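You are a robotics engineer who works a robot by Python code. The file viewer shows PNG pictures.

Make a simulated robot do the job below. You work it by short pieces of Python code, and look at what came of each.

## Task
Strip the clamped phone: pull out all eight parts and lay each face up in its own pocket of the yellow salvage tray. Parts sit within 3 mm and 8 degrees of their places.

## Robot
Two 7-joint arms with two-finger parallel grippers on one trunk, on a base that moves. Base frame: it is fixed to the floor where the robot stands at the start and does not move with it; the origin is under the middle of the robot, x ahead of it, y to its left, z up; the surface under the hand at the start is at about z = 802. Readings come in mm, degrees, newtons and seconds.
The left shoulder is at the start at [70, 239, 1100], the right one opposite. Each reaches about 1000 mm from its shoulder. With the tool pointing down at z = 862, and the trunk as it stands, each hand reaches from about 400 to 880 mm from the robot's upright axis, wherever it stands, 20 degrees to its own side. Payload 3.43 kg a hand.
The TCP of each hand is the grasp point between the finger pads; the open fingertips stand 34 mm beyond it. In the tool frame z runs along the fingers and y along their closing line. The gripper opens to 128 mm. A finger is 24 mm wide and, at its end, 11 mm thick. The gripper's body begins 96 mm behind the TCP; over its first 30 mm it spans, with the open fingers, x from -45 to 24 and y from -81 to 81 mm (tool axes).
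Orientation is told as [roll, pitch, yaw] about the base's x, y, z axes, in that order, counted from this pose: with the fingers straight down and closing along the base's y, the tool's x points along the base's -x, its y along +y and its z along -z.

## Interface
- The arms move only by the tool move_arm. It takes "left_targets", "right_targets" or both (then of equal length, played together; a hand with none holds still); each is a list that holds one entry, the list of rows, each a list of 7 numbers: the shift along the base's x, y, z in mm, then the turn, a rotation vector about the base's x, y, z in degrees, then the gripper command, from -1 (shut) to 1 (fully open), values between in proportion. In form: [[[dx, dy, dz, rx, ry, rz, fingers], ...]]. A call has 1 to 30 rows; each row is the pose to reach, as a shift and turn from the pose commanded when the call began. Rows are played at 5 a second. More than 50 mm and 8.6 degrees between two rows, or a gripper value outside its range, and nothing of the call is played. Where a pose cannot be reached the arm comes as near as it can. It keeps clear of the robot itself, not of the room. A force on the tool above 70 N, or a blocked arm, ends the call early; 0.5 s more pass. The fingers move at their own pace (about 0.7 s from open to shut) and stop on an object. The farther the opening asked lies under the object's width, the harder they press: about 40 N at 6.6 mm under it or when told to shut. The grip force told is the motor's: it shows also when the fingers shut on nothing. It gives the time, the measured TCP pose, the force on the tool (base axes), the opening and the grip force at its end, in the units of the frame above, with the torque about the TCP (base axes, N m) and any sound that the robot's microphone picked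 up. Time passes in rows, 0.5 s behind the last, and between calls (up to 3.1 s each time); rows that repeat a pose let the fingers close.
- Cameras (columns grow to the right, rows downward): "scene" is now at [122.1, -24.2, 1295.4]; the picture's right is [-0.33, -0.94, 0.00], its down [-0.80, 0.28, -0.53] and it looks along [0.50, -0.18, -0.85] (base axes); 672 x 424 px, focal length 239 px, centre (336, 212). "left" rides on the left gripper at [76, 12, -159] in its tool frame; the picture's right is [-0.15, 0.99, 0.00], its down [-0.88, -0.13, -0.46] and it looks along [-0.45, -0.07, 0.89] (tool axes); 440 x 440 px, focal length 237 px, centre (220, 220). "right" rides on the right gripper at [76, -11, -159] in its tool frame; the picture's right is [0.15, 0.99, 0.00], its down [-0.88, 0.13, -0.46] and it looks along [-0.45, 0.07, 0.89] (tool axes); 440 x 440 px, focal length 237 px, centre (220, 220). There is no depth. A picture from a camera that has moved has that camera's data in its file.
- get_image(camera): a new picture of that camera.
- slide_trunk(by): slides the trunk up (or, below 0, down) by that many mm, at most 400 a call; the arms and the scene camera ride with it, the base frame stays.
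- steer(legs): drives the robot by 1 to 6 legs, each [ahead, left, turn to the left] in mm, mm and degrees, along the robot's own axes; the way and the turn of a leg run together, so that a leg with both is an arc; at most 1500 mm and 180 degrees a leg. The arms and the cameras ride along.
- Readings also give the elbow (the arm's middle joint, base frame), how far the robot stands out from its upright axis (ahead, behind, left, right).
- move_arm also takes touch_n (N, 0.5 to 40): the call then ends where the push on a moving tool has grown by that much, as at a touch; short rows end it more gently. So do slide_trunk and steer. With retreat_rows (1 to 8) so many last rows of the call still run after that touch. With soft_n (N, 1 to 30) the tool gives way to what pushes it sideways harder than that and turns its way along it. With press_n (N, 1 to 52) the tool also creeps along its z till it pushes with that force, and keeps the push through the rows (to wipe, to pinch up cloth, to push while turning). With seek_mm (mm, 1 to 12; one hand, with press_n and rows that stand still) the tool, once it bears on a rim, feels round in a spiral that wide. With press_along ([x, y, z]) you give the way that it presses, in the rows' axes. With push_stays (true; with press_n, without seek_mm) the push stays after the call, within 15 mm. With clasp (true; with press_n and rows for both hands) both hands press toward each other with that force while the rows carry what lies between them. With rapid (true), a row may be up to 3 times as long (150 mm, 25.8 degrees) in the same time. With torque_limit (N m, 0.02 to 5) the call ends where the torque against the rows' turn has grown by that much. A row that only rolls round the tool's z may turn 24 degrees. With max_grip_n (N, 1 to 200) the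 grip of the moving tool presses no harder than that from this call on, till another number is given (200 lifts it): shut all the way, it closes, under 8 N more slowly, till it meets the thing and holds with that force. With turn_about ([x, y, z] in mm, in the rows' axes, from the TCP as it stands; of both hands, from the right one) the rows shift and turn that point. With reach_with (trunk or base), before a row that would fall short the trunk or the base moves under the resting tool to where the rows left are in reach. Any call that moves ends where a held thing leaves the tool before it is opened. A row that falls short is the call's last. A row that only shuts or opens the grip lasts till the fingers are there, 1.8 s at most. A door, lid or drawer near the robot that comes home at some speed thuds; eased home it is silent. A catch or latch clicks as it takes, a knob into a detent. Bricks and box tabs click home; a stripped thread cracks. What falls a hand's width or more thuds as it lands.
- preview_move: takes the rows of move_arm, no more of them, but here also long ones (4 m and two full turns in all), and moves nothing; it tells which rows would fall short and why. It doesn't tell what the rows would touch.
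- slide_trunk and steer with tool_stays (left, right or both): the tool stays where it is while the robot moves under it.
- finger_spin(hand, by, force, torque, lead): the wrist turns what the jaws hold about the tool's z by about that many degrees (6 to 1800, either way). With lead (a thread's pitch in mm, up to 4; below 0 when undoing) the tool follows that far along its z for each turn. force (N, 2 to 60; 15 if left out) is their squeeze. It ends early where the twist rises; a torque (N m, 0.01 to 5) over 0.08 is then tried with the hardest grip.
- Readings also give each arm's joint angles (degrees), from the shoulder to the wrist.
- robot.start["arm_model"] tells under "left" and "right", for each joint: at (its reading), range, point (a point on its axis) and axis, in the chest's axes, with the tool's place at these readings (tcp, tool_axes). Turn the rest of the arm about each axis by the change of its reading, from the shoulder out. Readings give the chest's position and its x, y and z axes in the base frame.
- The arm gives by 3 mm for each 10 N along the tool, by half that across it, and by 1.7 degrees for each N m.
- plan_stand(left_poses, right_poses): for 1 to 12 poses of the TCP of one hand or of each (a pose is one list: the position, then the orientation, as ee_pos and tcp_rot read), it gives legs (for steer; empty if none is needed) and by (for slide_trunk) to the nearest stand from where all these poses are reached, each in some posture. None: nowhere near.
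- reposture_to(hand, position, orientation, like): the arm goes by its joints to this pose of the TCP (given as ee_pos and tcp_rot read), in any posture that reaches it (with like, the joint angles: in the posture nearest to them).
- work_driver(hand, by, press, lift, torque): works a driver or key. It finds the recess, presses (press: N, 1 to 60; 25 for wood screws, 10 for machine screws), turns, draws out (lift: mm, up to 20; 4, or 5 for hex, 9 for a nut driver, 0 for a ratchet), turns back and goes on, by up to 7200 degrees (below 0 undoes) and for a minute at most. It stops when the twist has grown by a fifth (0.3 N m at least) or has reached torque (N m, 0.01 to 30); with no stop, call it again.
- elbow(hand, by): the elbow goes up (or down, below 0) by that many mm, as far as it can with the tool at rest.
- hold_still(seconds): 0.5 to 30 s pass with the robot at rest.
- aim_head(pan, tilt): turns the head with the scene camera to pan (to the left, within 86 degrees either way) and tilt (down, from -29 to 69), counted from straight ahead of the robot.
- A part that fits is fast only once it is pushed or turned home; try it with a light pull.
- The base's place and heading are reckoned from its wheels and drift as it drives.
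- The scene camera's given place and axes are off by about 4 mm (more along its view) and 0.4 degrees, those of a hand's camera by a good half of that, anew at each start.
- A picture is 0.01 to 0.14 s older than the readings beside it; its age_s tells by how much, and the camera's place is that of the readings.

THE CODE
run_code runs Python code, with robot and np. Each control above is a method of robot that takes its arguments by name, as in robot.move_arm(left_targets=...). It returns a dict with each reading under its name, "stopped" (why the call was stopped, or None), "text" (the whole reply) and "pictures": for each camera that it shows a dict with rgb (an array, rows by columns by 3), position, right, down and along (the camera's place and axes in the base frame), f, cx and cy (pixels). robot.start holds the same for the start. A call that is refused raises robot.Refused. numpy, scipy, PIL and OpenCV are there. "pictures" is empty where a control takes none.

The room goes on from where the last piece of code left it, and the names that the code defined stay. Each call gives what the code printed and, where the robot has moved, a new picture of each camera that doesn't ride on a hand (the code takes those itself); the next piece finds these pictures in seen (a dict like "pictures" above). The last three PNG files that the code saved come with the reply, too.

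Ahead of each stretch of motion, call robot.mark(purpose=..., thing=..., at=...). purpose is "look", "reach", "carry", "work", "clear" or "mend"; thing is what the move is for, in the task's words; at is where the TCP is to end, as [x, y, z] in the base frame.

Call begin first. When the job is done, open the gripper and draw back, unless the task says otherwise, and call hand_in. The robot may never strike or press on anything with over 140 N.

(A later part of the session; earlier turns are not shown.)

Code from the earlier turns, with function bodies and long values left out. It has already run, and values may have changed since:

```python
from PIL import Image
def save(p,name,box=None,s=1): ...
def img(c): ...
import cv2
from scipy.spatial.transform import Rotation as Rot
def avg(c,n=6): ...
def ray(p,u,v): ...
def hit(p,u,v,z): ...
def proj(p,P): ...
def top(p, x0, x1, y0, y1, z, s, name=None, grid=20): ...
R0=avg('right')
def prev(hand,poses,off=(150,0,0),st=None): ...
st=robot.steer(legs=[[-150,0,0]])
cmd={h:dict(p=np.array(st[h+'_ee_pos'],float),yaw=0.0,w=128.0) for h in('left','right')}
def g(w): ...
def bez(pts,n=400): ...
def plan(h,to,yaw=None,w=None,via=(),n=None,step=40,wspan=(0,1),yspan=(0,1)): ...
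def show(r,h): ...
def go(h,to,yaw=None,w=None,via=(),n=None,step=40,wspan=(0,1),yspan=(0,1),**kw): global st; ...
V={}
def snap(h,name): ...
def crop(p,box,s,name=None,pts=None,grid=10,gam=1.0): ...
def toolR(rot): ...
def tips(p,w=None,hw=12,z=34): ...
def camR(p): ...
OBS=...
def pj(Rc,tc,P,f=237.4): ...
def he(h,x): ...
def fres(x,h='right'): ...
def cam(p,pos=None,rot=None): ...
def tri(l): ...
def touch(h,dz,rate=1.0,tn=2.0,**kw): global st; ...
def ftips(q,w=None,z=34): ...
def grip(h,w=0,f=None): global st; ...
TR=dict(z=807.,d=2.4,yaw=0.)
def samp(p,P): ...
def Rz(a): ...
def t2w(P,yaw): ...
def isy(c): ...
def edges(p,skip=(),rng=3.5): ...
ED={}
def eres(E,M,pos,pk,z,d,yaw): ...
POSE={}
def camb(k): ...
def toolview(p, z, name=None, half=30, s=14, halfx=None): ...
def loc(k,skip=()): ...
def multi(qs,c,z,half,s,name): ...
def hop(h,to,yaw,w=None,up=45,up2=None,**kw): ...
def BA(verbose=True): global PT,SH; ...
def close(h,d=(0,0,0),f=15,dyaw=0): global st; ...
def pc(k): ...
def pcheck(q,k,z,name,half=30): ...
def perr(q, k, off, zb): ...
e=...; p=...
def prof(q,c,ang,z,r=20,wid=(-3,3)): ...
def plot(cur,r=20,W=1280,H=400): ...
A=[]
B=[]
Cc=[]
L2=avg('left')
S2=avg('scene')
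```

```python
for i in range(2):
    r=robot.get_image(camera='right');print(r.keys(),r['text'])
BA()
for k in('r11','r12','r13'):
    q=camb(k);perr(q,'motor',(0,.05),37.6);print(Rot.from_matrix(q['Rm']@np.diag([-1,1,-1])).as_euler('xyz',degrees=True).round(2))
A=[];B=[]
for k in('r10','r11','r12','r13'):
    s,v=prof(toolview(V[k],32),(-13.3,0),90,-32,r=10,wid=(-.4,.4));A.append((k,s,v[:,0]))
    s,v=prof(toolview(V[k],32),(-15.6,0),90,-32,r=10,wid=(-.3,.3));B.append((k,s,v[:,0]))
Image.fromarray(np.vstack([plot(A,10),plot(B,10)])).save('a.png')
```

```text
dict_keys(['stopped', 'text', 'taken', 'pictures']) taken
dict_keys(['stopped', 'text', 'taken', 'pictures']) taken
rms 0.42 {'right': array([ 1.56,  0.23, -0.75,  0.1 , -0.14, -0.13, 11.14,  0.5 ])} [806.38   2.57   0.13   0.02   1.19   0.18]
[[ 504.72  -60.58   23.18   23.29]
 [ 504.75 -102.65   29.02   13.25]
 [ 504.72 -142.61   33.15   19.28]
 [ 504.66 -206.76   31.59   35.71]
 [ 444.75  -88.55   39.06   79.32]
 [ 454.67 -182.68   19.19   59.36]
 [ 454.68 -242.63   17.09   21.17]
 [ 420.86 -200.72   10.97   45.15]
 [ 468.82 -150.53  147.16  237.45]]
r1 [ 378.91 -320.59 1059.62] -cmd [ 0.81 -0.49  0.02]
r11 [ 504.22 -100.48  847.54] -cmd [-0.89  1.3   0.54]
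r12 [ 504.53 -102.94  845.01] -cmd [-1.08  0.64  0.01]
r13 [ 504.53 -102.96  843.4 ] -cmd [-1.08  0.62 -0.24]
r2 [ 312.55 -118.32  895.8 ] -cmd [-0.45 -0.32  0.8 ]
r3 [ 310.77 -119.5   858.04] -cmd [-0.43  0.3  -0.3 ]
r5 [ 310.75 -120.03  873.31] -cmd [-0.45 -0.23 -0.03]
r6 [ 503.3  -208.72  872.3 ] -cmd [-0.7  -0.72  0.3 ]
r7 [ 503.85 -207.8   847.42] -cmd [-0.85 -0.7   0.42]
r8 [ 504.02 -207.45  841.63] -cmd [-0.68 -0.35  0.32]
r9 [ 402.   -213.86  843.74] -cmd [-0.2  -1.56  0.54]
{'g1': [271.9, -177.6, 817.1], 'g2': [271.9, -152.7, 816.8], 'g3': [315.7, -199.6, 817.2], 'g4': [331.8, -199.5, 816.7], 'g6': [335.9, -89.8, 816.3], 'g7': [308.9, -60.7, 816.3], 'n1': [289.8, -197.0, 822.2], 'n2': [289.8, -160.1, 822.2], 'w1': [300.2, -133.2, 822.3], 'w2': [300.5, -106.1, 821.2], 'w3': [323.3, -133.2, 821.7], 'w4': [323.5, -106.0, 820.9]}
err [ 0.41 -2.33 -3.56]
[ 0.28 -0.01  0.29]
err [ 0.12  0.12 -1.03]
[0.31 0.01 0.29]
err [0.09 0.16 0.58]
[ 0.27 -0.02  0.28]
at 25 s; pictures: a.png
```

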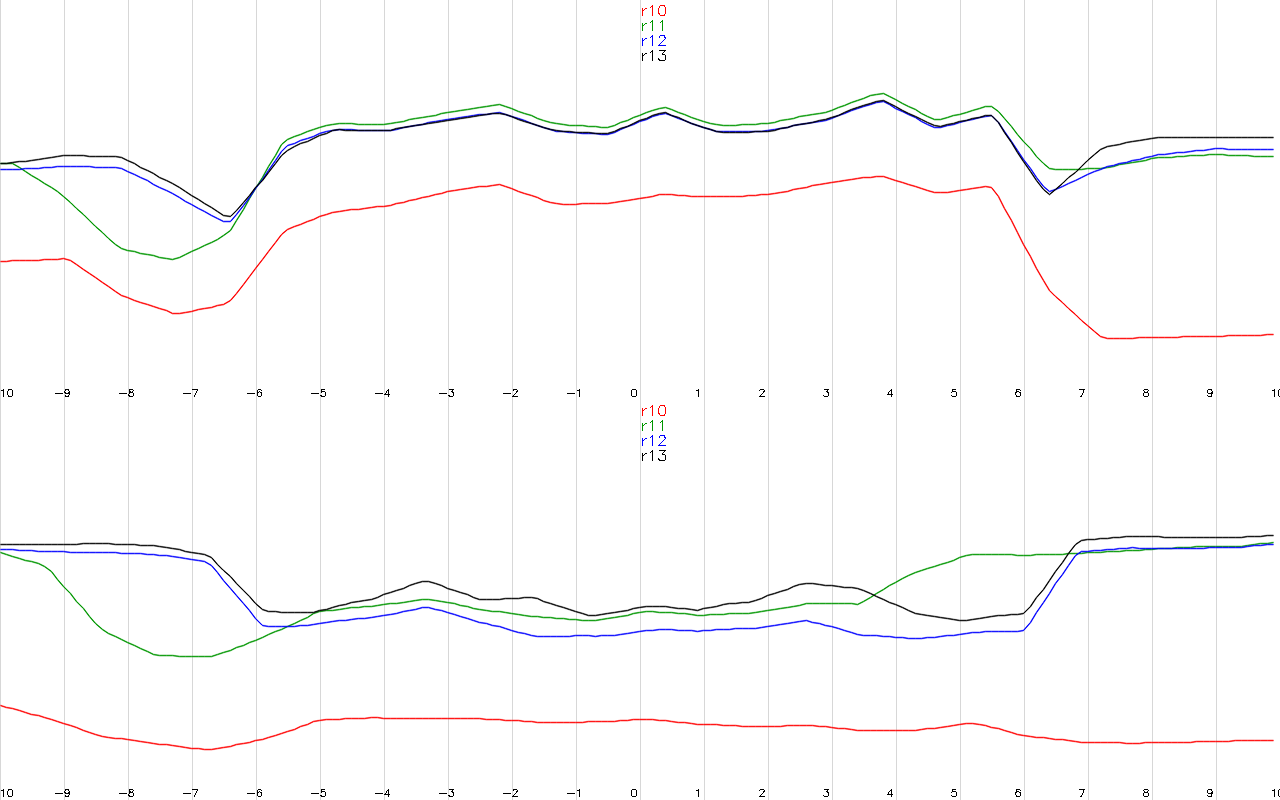

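```python
def push(h,d,n=3):
    global st
    c=cmd[h];rows=[[float(x) for x in d]+[0,0,0,g(c['w'])]]*n
    st=robot.move_arm(**{h+'_targets':[rows]});c['p']=c['p']+d;show(st,h)
robot.mark(purpose='work',thing='motor',at=[505,-103,842])
push('right',[0.1,0.15,-1.7],4)
snap('right','r14');p=loc('r14',['wide','motor']);e=perr(p,'motor',(0,.05),37.36)
Image.fromarray(np.hstack([crop(V[k],(200,170,245,220),10,gam=.7) for k in('r12','r13','r14')])).save('b.png')
```

```text
t 25.5 stop None | ee_pos=[505.0, -103.2, 843.4] tcp_rot=[0.1, 0.1, 0.2] ft_force=[-0.8, -0.8, 4.8] wrist_torque=[-0.05, 0.03, 0.01] gripper_width=11.0 gripper_force=18.9 cmd [ 505.7 -103.4  841.9] 0.0
    ["right joints allow a turn about the tool's z of: [290.0, -50.0]"]
r14 313 rms 0.42 T [ 504.5  -102.86  843.38] -cmd [-1.21  0.57  1.44] rot [ 0.24 -0.06  0.31]
err [0.1  0.08 0.36]
at 26 s; pictures: scene, b.png
```

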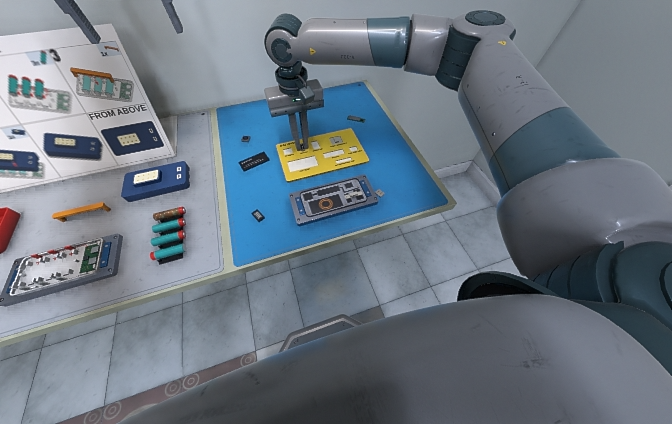

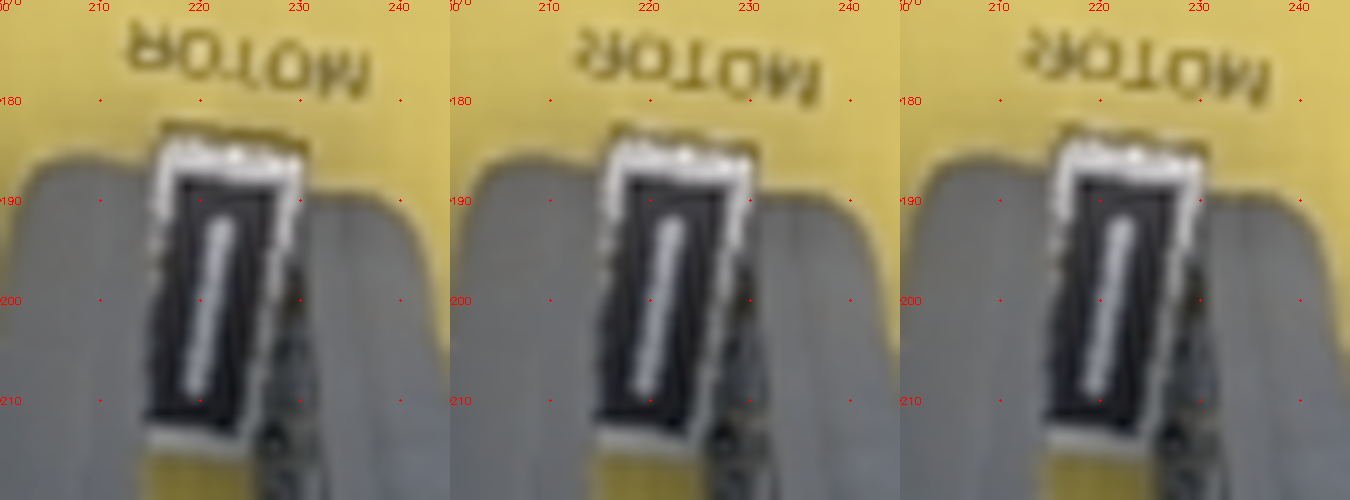

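```python
rows=[[0,.1,1.6],[0,.5,1.8],[0,.5,1.2],[0,.5,.4],[0,.5,-.2],[0,.5,-.2],[0,.5,-.2],[0,.5,-.2]]
st=robot.move_arm(right_targets=[[r+[0,0,0,-1] for r in rows]]);cmd['right']['p']+=rows[-1];show(st,'right')
snap('right','r15');p=loc('r15',['wide','motor']);e=perr(p,'motor',(0,.05),37.36)
Image.fromarray(np.hstack([crop(V[k],(200,170,245,220),10,gam=.7) for k in('r13','r14','r15')])).save('b.png')
```

```text
t 27.2 stop None | ee_pos=[505.1, -102.8, 843.4] tcp_rot=[0.1, 0.1, 0.2] ft_force=[-1.1, -0.3, 3.9] wrist_torque=[-0.03, 0.02, 0.0] gripper_width=11.0 gripper_force=18.7 cmd [ 505.7 -102.9  841.7] 0.0
    ["right joints allow a turn about the tool's z of: [290.0, -50.0]"]
r15 310 rms 0.39 T [ 504.63 -102.49  843.37] -cmd [-1.07  0.44  1.63] rot [ 0.25 -0.05  0.31]
err [-0.03 -0.29  0.37]
at 27 s; pictures: scene, b.png
```

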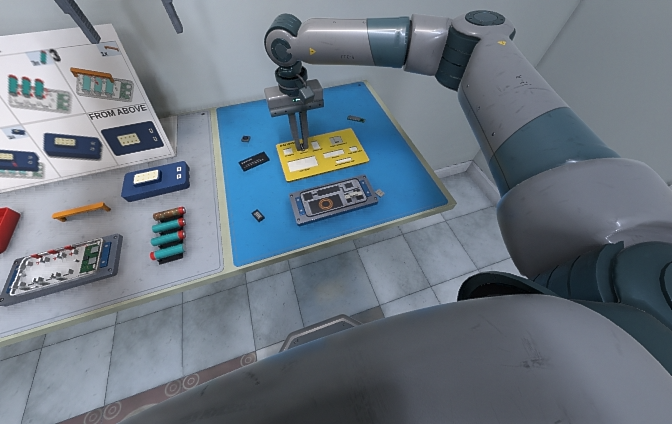

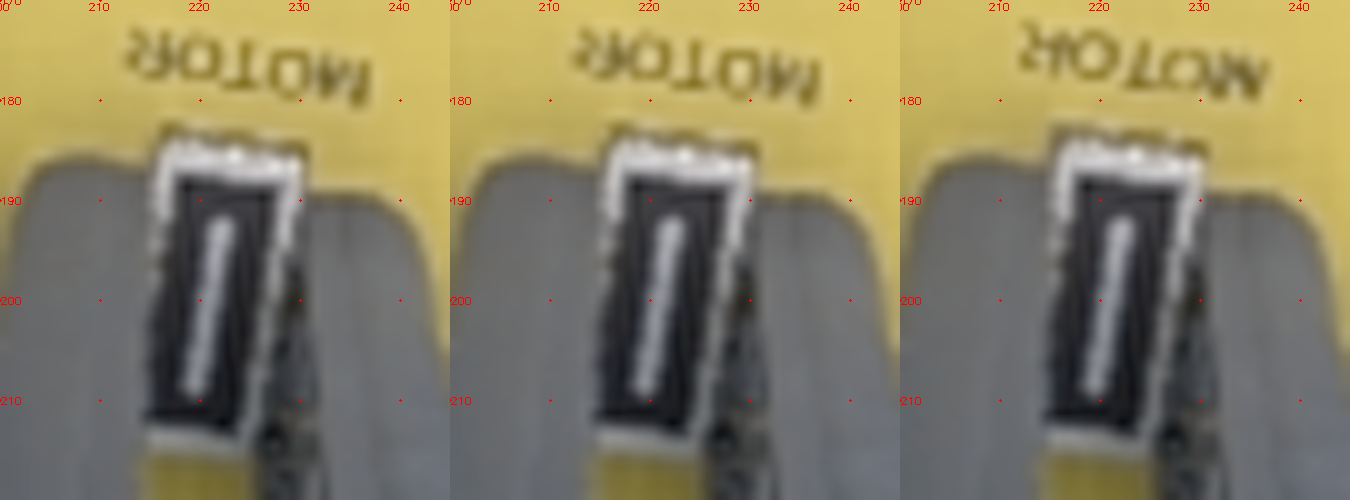

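```python
robot.mark(purpose='clear',thing='motor',at=[505,-103,844])
st=robot.move_arm(right_targets=[[[0,-.2,1.5,0,0,0,-1],[0,-.2,1.5,0,0,0,g(20)]]]);cmd['right']['p']+=[0,-.2,1.5];cmd['right']['w']=20;show(st,'right')
snap('right','r16');p=loc('r16',['wide','motor'])
Image.fromarray(np.hstack([crop(V[k],(200,170,245,220),10,gam=.7) for k in('r15','r16')])).save('b.png')
A=[]
for k in('r15','r16'):
    s,v=prof(camb(k),pc('motor'),0,811.4,wid=(-2.5,2.5));A.append((k,s,v[:,0]))
Image.fromarray(plot(A)).save('a.png')
multi([camb('r3'),camb('r9'),camb('r2')],(290,-179),822,28,8,'c.png')
```

```text
t 27.9 stop None | ee_pos=[505.0, -102.8, 843.4] tcp_rot=[0.0, 0.1, 0.2] ft_force=[0.3, 1.6, 2.2] wrist_torque=[-0.01, -0.03, -0.02] gripper_width=20.0 gripper_force=0.0 cmd [ 505.7 -103.1  843.2] 0.0
    ["right joints allow a turn about the tool's z of: [290.0, -50.0]"]
r16 306 rms 0.44 T [ 504.52 -102.47  843.43] -cmd [-1.19  0.66  0.18] rot [ 0.25 -0.02  0.34]
at 28 s; pictures: scene, b.png, a.png, c.png
```

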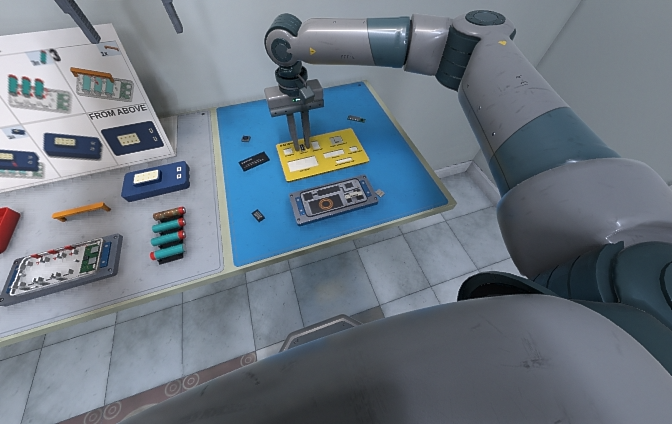

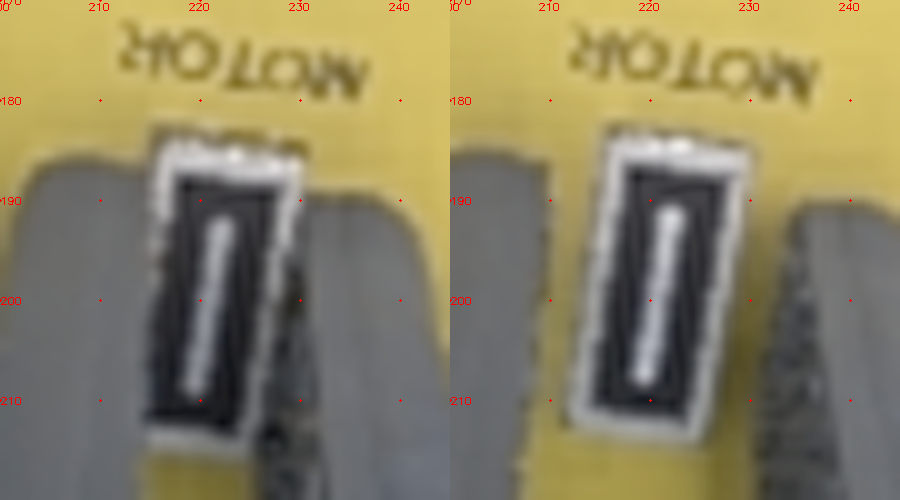

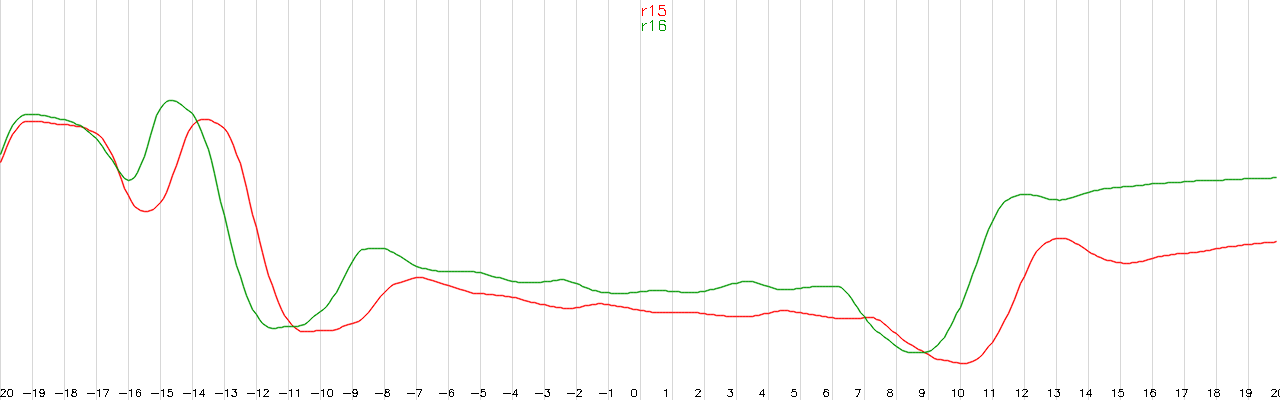

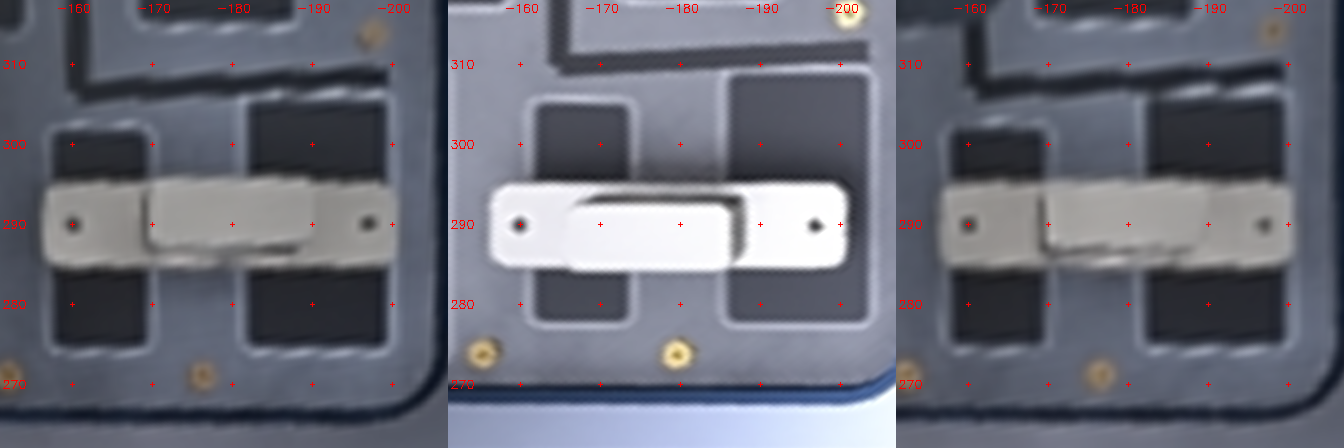

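```python
def blob(q,P,r=2.6,kind='gold'):
    uv=proj(q,P)
    if uv.min()<8 or uv.max()>432: return None
    im=q['rgb'].astype(float);f=(im[...,0]-im[...,2]) if kind=='gold' else -im.mean(2)
    u0,v0=int(uv[0]),int(uv[1]);R=6;W=cv2.GaussianBlur(f,(0,0),1.0)[v0-R:v0+R+1,u0-R:u0+R+1]
    W=W-np.median(W)
    if W.max()<18: return None
    W=np.clip(W-.45*W.max(),0,None);vv,uu=np.mgrid[-R:R+1,-R:R+1]
    return (u0+.5+(W*uu).sum()/W.sum(),v0+.5+(W*vv).sum()/W.sum())
robot.mark(purpose='reach',thing='narrow bracket',at=[290,-178.5,860])
hop('right',[290.8,-178.2,862],-90,22,up=50)
p=cam(snap('right','r17'));print(p['T'],st['right_joint angles'])
o={n:blob(p,PT[n]) for n in PT if n[0]=='g'};o={n:v for n,v in o.items() if v};print(o)
crop(p,(140,50,310,250),5,'a.png',list(o.values()));toolview(p,p['T'][2]-822.2,'b.png');save(p,'c.png',None,2)
```

```text
t 32.1 stop None | ee_pos=[291.7, -178.1, 862.1] tcp_rot=[0.0, -0.2, -90.1] ft_force=[0.1, 0.3, 0.4] wrist_torque=[-0.02, 0.02, -0.04] gripper_width=20.1 gripper_force=0.1 cmd [ 290.8 -178.2  862. ] -90
    ["right joints allow a turn about the tool's z of: [170.0, -170.0]"]
[ 290.79865064 -177.46644102  862.43201153] [92.9, 43.9, -93.4, 133.8, -89.7, 87.7, -0.1]
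{'g2': (np.float64(201.75997782902783), np.float64(165.83491800396698)), 'g6': (np.float64(294.24627315502687), np.float64(96.97949617114836)), 'g7': (np.float64(268.8345476601283), np.float64(44.71047451590124))}
at 32 s; pictures: scene, a.png, b.png, c.png
```

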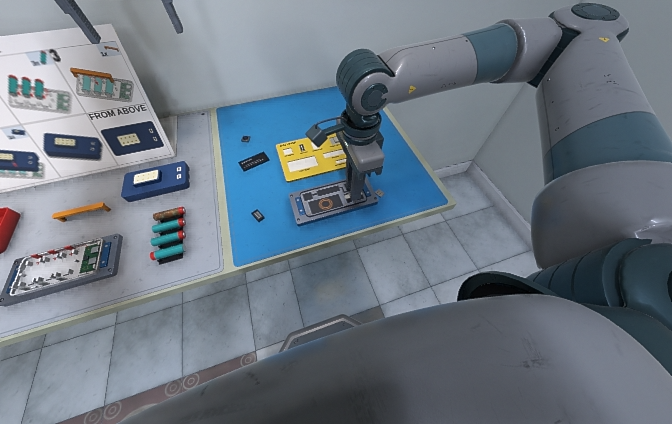

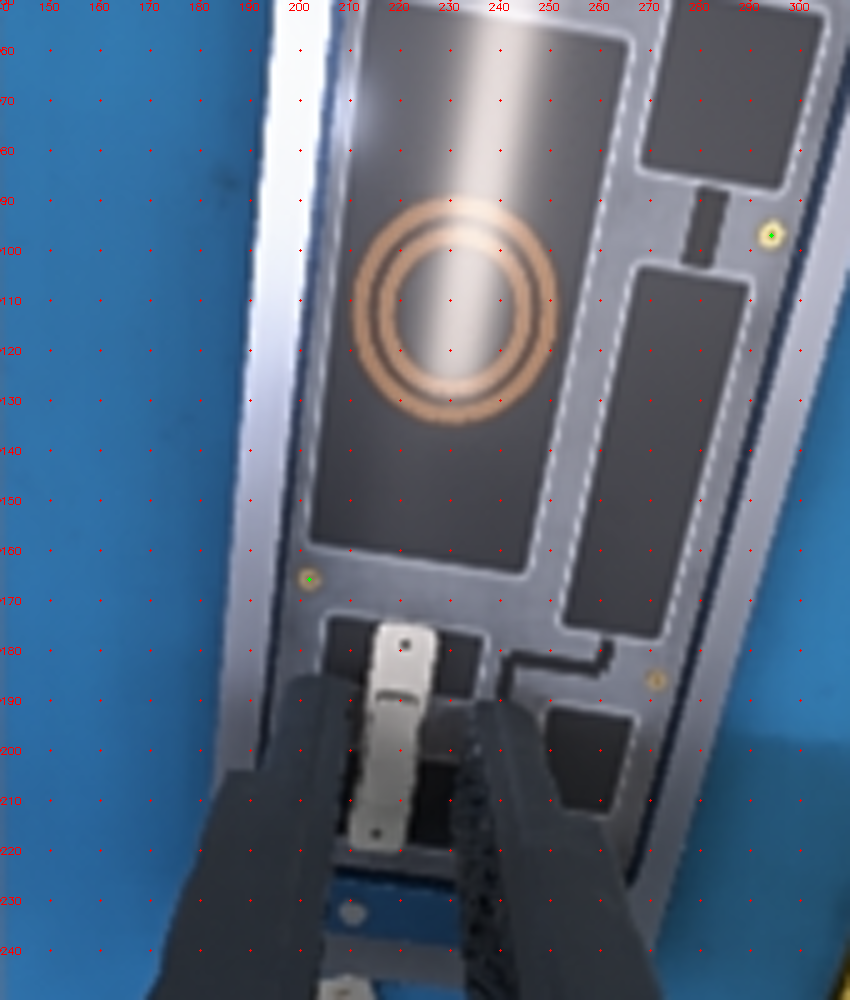

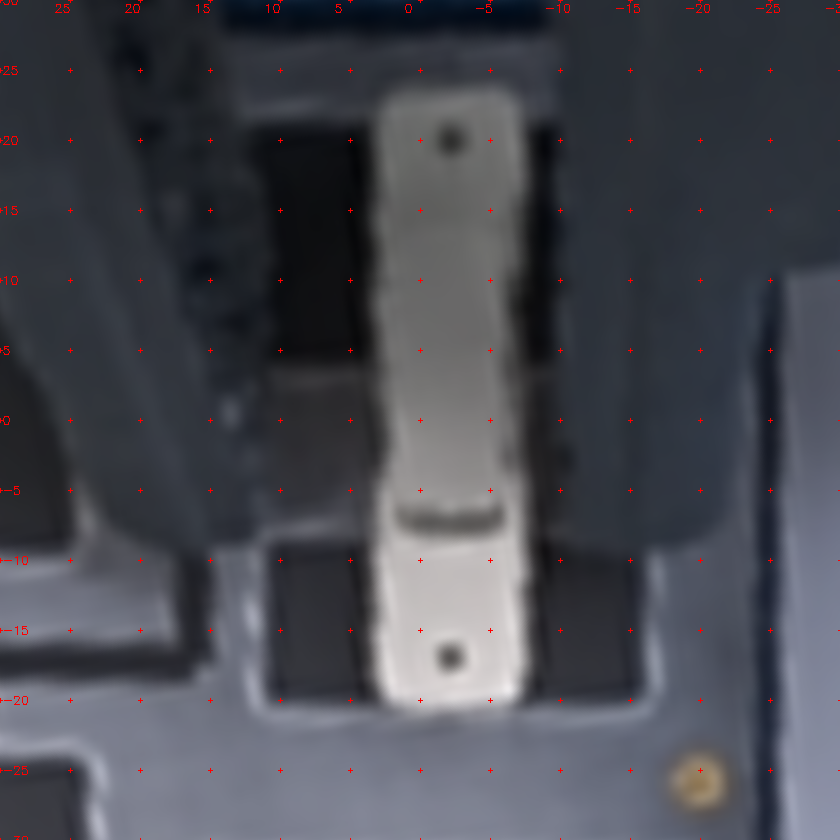

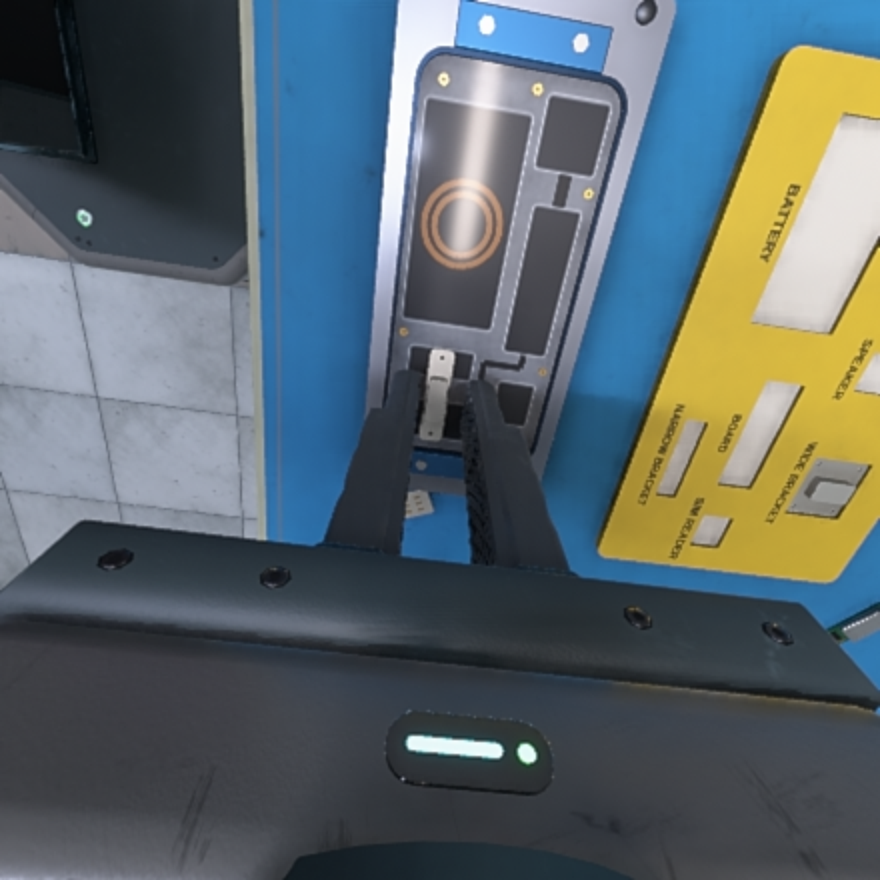

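```python
o.update(n2=(140+405/5,50+644/5),n1=(140+376.5/5,50+833/5));OBS['r17']=o
loc('r17',['wide','motor'])
for k in('r12','r14','r15','r16'):ED.pop(k,None)
BA(False);q=camb('r17');c=(PT['n1']+PT['n2'])/2;print(q['T'],c)
dz=c[2]+37.7-q['T'][2];print(dz)
go('right',cmd['right']['p']+[-1.9,-1.3,float(np.clip(dz,-3.2,-1.5))])
p=cam(snap('right','r18'));toolview(p,37.7,'a.png')
close('right',f=35)
p=cam(snap('right','r19'));toolview(p,37.7,'b.png')
if st['right_gripper_width']>5:
    robot.mark(purpose='work',thing='narrow bracket',at=[290,-179,872])
    go('right',cmd['right']['p']+[0,0,13],n=5)
    p=cam(snap('right','r20'));toolview(p,37.7,'c.png')
```

```text
r17 202 rms 0.43 T [ 291.99 -177.    862.4 ] -cmd [1.19 1.2  0.4 ] rot [ -0.05  -0.14 -89.92]
rms 0.42 {'right': array([ 1.76,  0.43, -1.37,  0.13, -0.17, -0.19, 11.17,  0.66])} [806.88   2.54   0.15   0.04   1.09   0.15]
[ 291.59682342 -177.35779757  862.29832211] [ 289.38892345 -178.56660371  822.65563798]
-1.9426841304978097
t 32.7 stop None | ee_pos=[289.0, -178.5, 859.3] tcp_rot=[0.0, -0.2, -90.1] ft_force=[0.2, 0.1, 0.3] wrist_torque=[-0.01, -0.01, -0.02] gripper_width=20.1 gripper_force=0.0 cmd [ 288.9 -179.5  860.1] -90
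    ["right joints allow a turn about the tool's z of: [170.0, -170.0]"]
t 33.8 stop None | ee_pos=[289.1, -178.7, 860.7] tcp_rot=[-0.2, -0.1, -90.3] ft_force=[-0.7, 1.2, -0.7] wrist_torque=[0.03, -0.02, -0.03] gripper_width=6.7 gripper_force=33.6 cmd [ 288.9 -179.5  860.1] -90
    ["right joints allow a turn about the tool's z of: [170.0, -170.0]"]
t 35.2 stop None | ee_pos=[288.8, -180.7, 871.9] tcp_rot=[-0.2, 0.0, -90.1] ft_force=[-0.1, -1.2, 0.1] wrist_torque=[0.0, -0.02, 0.02] gripper_width=6.7 gripper_force=33.5 cmd [ 288.9 -179.5  873.1] -90
    ["right joints allow a turn about the tool's z of: [170.0, -170.0]", 'heard: pop']
at 35 s; pictures: scene, a.png, b.png, c.png
```

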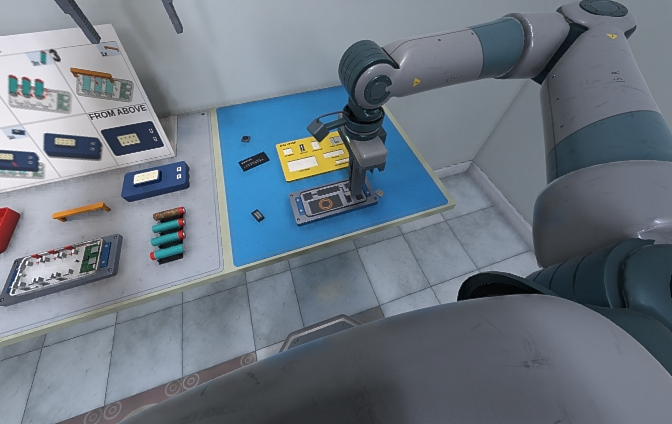

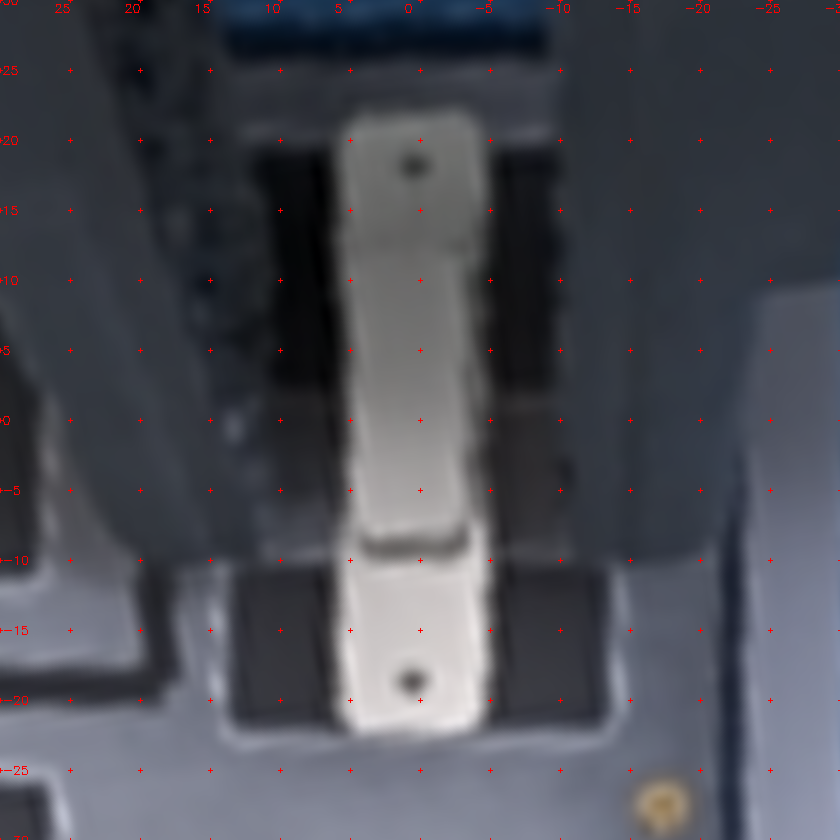

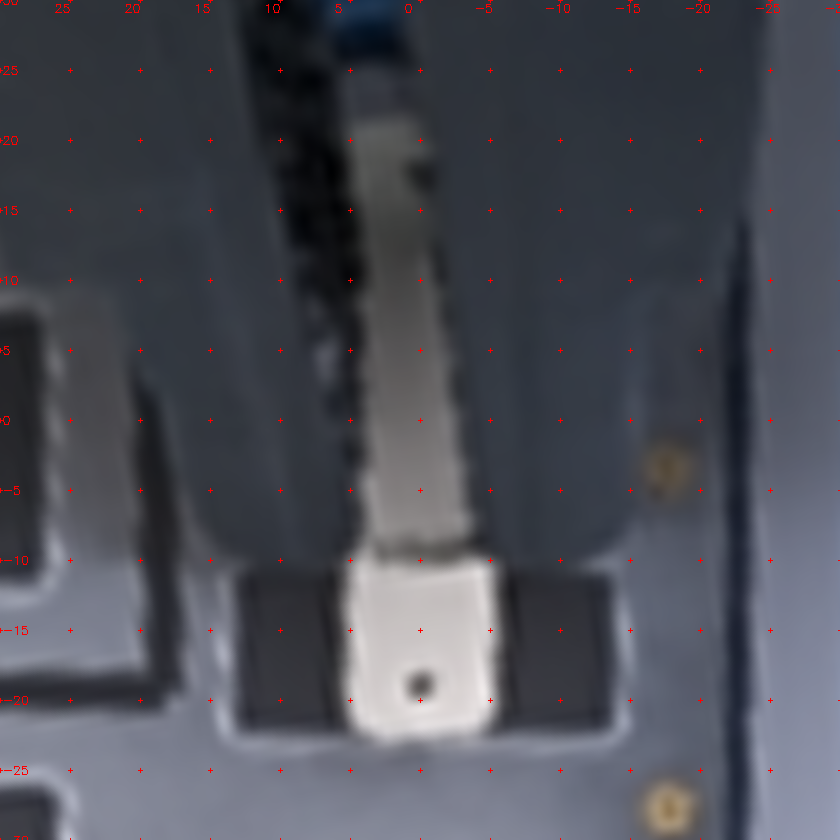

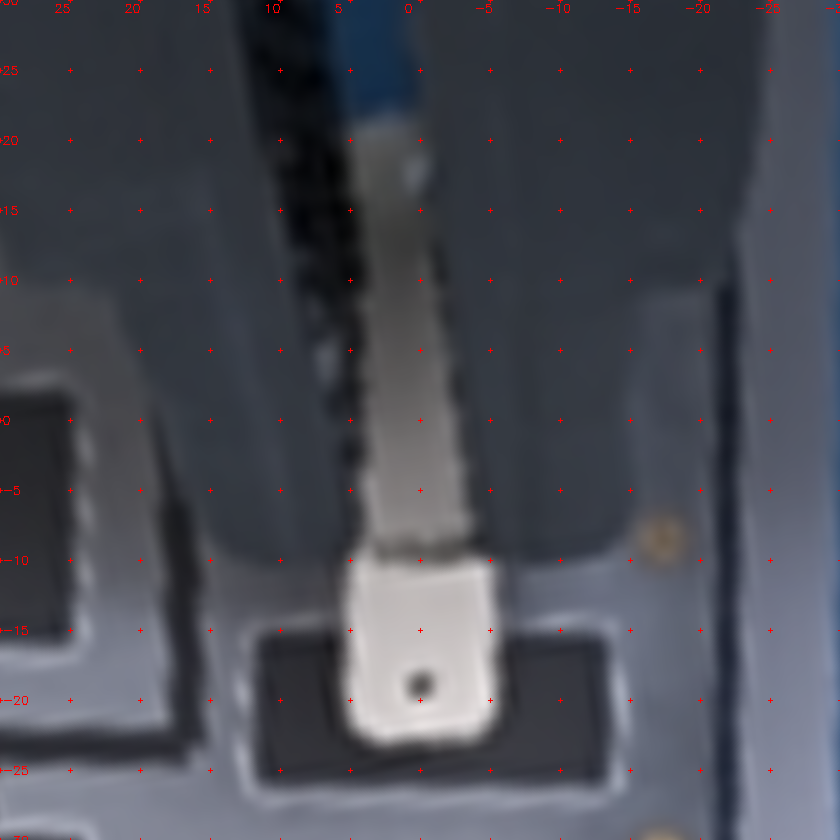

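```python
FO={'right':POSE['r13'][0][2]-TR['z']};print(FO)
c=pc('narrow')
robot.mark(purpose='carry',thing='narrow bracket',at=[float(c[0]),float(c[1]),843])
go('right',[c[0],c[1]-.4,848.5],-89.8,via=[[310,-183,885],[c[0],c[1],885],[c[0],c[1],870]],step=28)
snap('right','r21');p=loc('r21',['wide','motor','narrow']);e=perr(p,'narrow',(-.45,0),38.5);pcheck(p,'narrow',p['T'][2]-37.7,'a.png');top(p,380,550,-280,-25,806.9,4.6,'b.png',10)
```

```text
{'right': np.float64(36.43157427054507)}
t 37.5 stop None | ee_pos=[419.3, -201.5, 847.4] tcp_rot=[0.0, 0.2, -89.7] ft_force=[-0.1, -0.6, -0.1] wrist_torque=[0.0, 0.03, -0.02] gripper_width=6.7 gripper_force=33.2 cmd [ 420.6 -201.3  848.5] -89.8
    ["right joints allow a turn about the tool's z of: [190.0, -150.0]"]
r21 200 rms 0.32 T [ 420.65 -201.58  847.33] -cmd [ 0.03 -0.3  -1.17] rot [  0.03   0.14 -89.59]
err [-0.04  0.15 -1.95]
pocket [ 420.63 -200.88  806.88] pocket-T [ -0.03   0.7  -40.45]
at 37 s; pictures: scene, a.png, b.png
```

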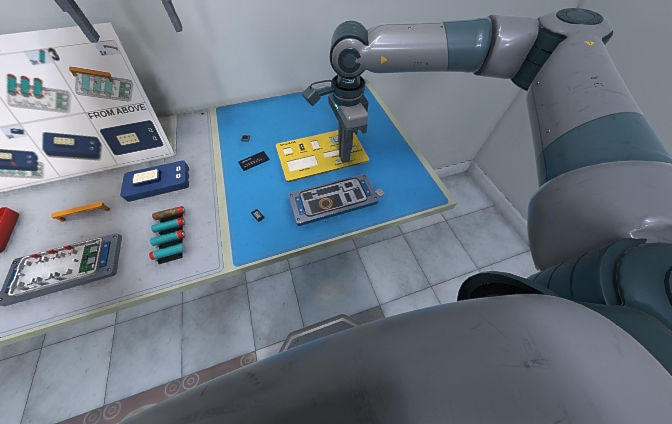

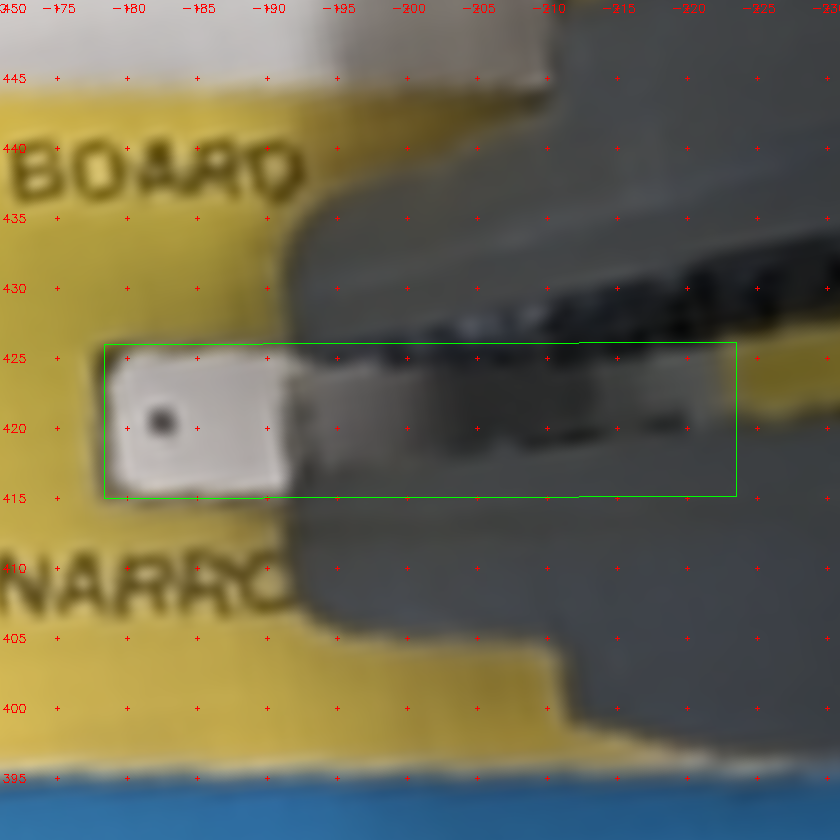

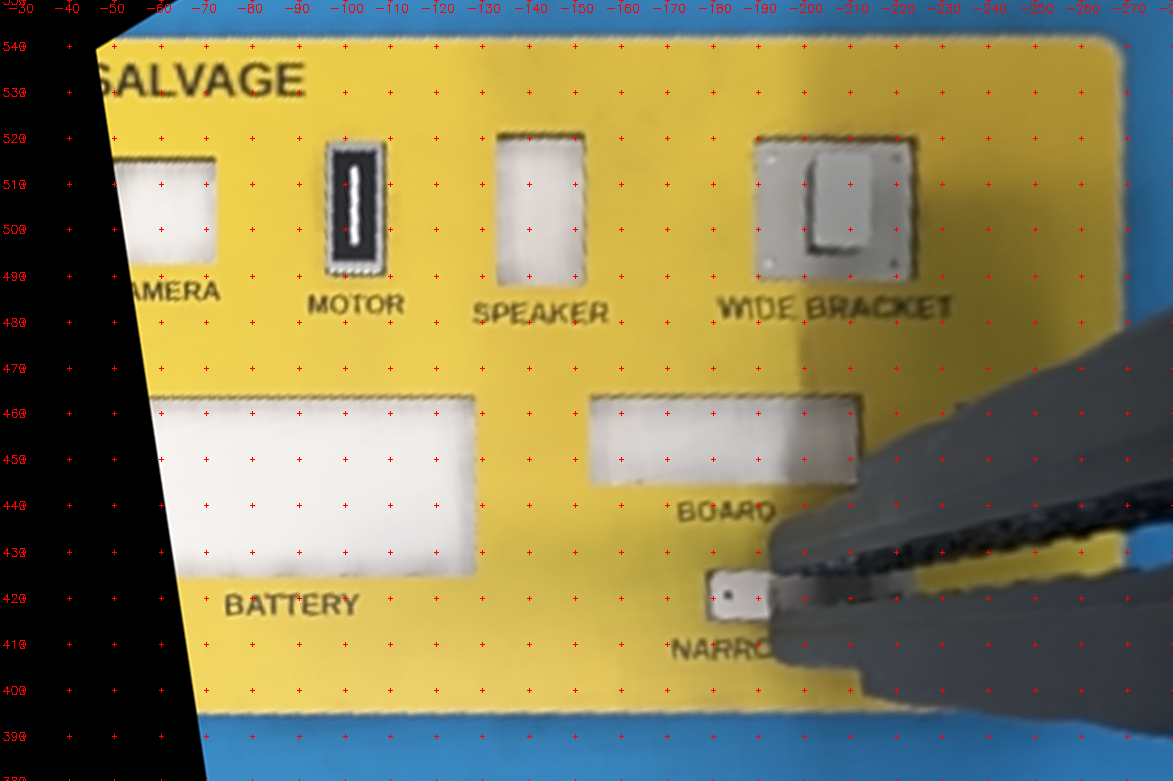

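```python
touch('right',3.8,1.3)
snap('right','r22');p=loc('r22',['wide','motor','narrow']);e=perr(p,'narrow',(-.45,0),38.5);pcheck(p,'narrow',p['T'][2]-37.7,'a.png')
print('tips over tray',p['T'][2]-FO['right']-TR['z'])
multi([camb('r8'),camb('r6'),camb('r1'),camb('r21'),camb('r11'),R0],(578,-303),807,35,6,'b.png')
multi([camb('r2'),camb('r3'),camb('r9'),camb('r1'),camb('r17'),camb('r5')],(286,-246),805,22,10,'c.png')
```

```text
t 38.7 stop stopped in row 3 (right hand): the force on the tool changed by as much as was asked; the commanded pose now lies on the row's line, as far along as the tool got | ee_pos=[420.5, -202.0, 846.0] tcp_rot=[0.0, 0.1, -89.7] ft_force=[-0.6, 0.0, -0.2] wrist_torque=[0.0, 0.04, -0.02] gripper_width=6.7 gripper_force=33.2 cmd [ 420.6 -201.3  845.1] -89.8
    ["right joints allow a turn about the tool's z of: [190.0, -150.0]", "stopped in row 3 (right hand): the force on the tool changed by as much as was asked; the commanded pose now lies on the row's line, as far along as the tool got"]
r22 199 rms 0.33 T [ 421.05 -200.83  845.56] -cmd [0.42 0.45 0.42] rot [  0.01   0.11 -89.61]
err [-0.43 -0.57 -0.18]
pocket [ 420.63 -200.88  806.88] pocket-T [ -0.42  -0.05 -38.68]
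tips over tray 2.2434487691497225
at 39 s; pictures: scene, a.png, b.png, c.png
```

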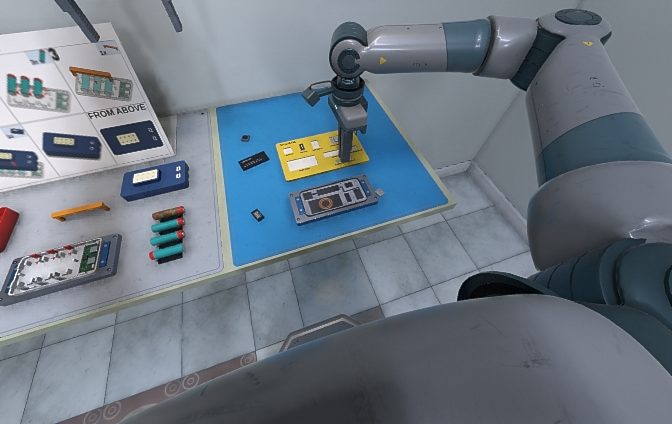

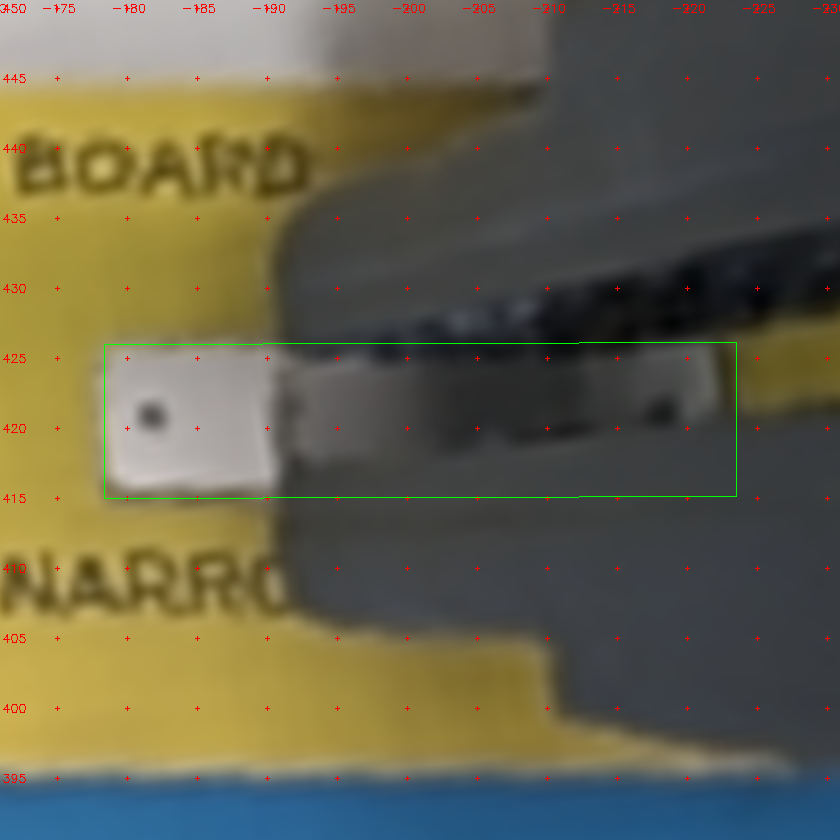

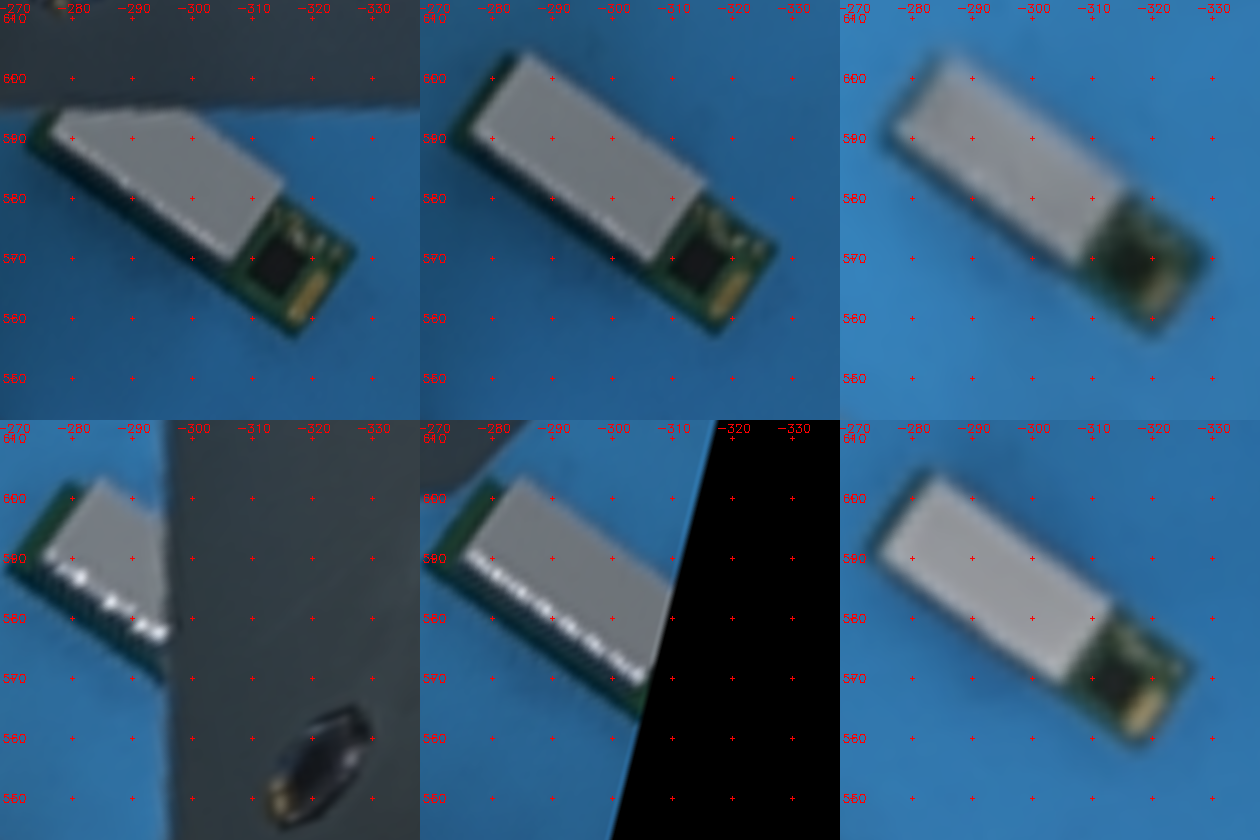

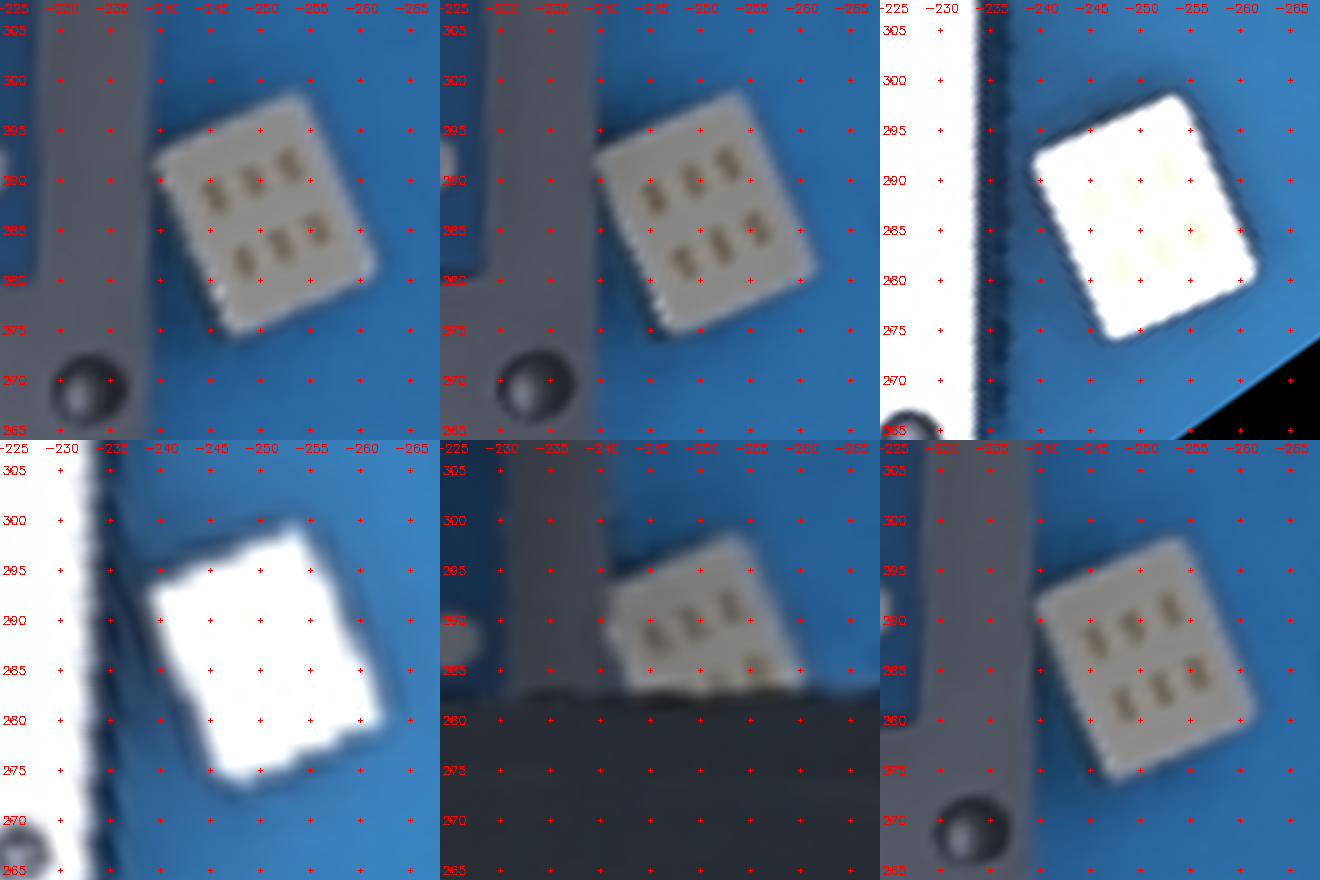

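```python
def rowsgo(h,rows,w=None,**kw):
    global st
    c=cmd[h]
    st=robot.move_arm(**{h+'_targets':[[[float(x) for x in r[:3]]+[0,0,0,g(r[3] if len(r)>3 else c['w'])] for r in rows]]},**kw);c['p']=c['p']+rows[-1][:3]
    if len(rows[-1])>3:c['w']=rows[-1][3]
    show(st,h)
rowsgo('right',[[-.45,-.7,.4],[-.45,-.7,0],[-.45,-.7,-.8],[-.45,-.7,-1.5]])
snap('right','r23');p=loc('r23',['wide','motor','narrow']);e=perr(p,'narrow',(-.45,0),38.5);pcheck(p,'narrow',p['T'][2]-37.7,'a.png')
print('tips over tray',p['T'][2]-FO['right']-TR['z'])
```

```text
t 40.0 stop None | ee_pos=[420.2, -203.6, 845.4] tcp_rot=[0.1, 0.2, -89.7] ft_force=[0.3, -0.7, -0.5] wrist_torque=[0.02, -0.01, 0.01] gripper_width=6.7 gripper_force=33.1 cmd [ 420.2 -202.   843.6] -89.8
    ["right joints allow a turn about the tool's z of: [190.0, -150.0]"]
r23 198 rms 0.36 T [ 419.89 -201.84  844.97] -cmd [-0.29  0.14  1.34] rot [  0.11   0.16 -89.63]
err [0.67 0.4  0.41]
pocket [ 420.63 -200.88  806.88] pocket-T [  0.74   0.96 -38.09]
tips over tray 1.6572730322851612
at 40 s; pictures: scene, a.png
```

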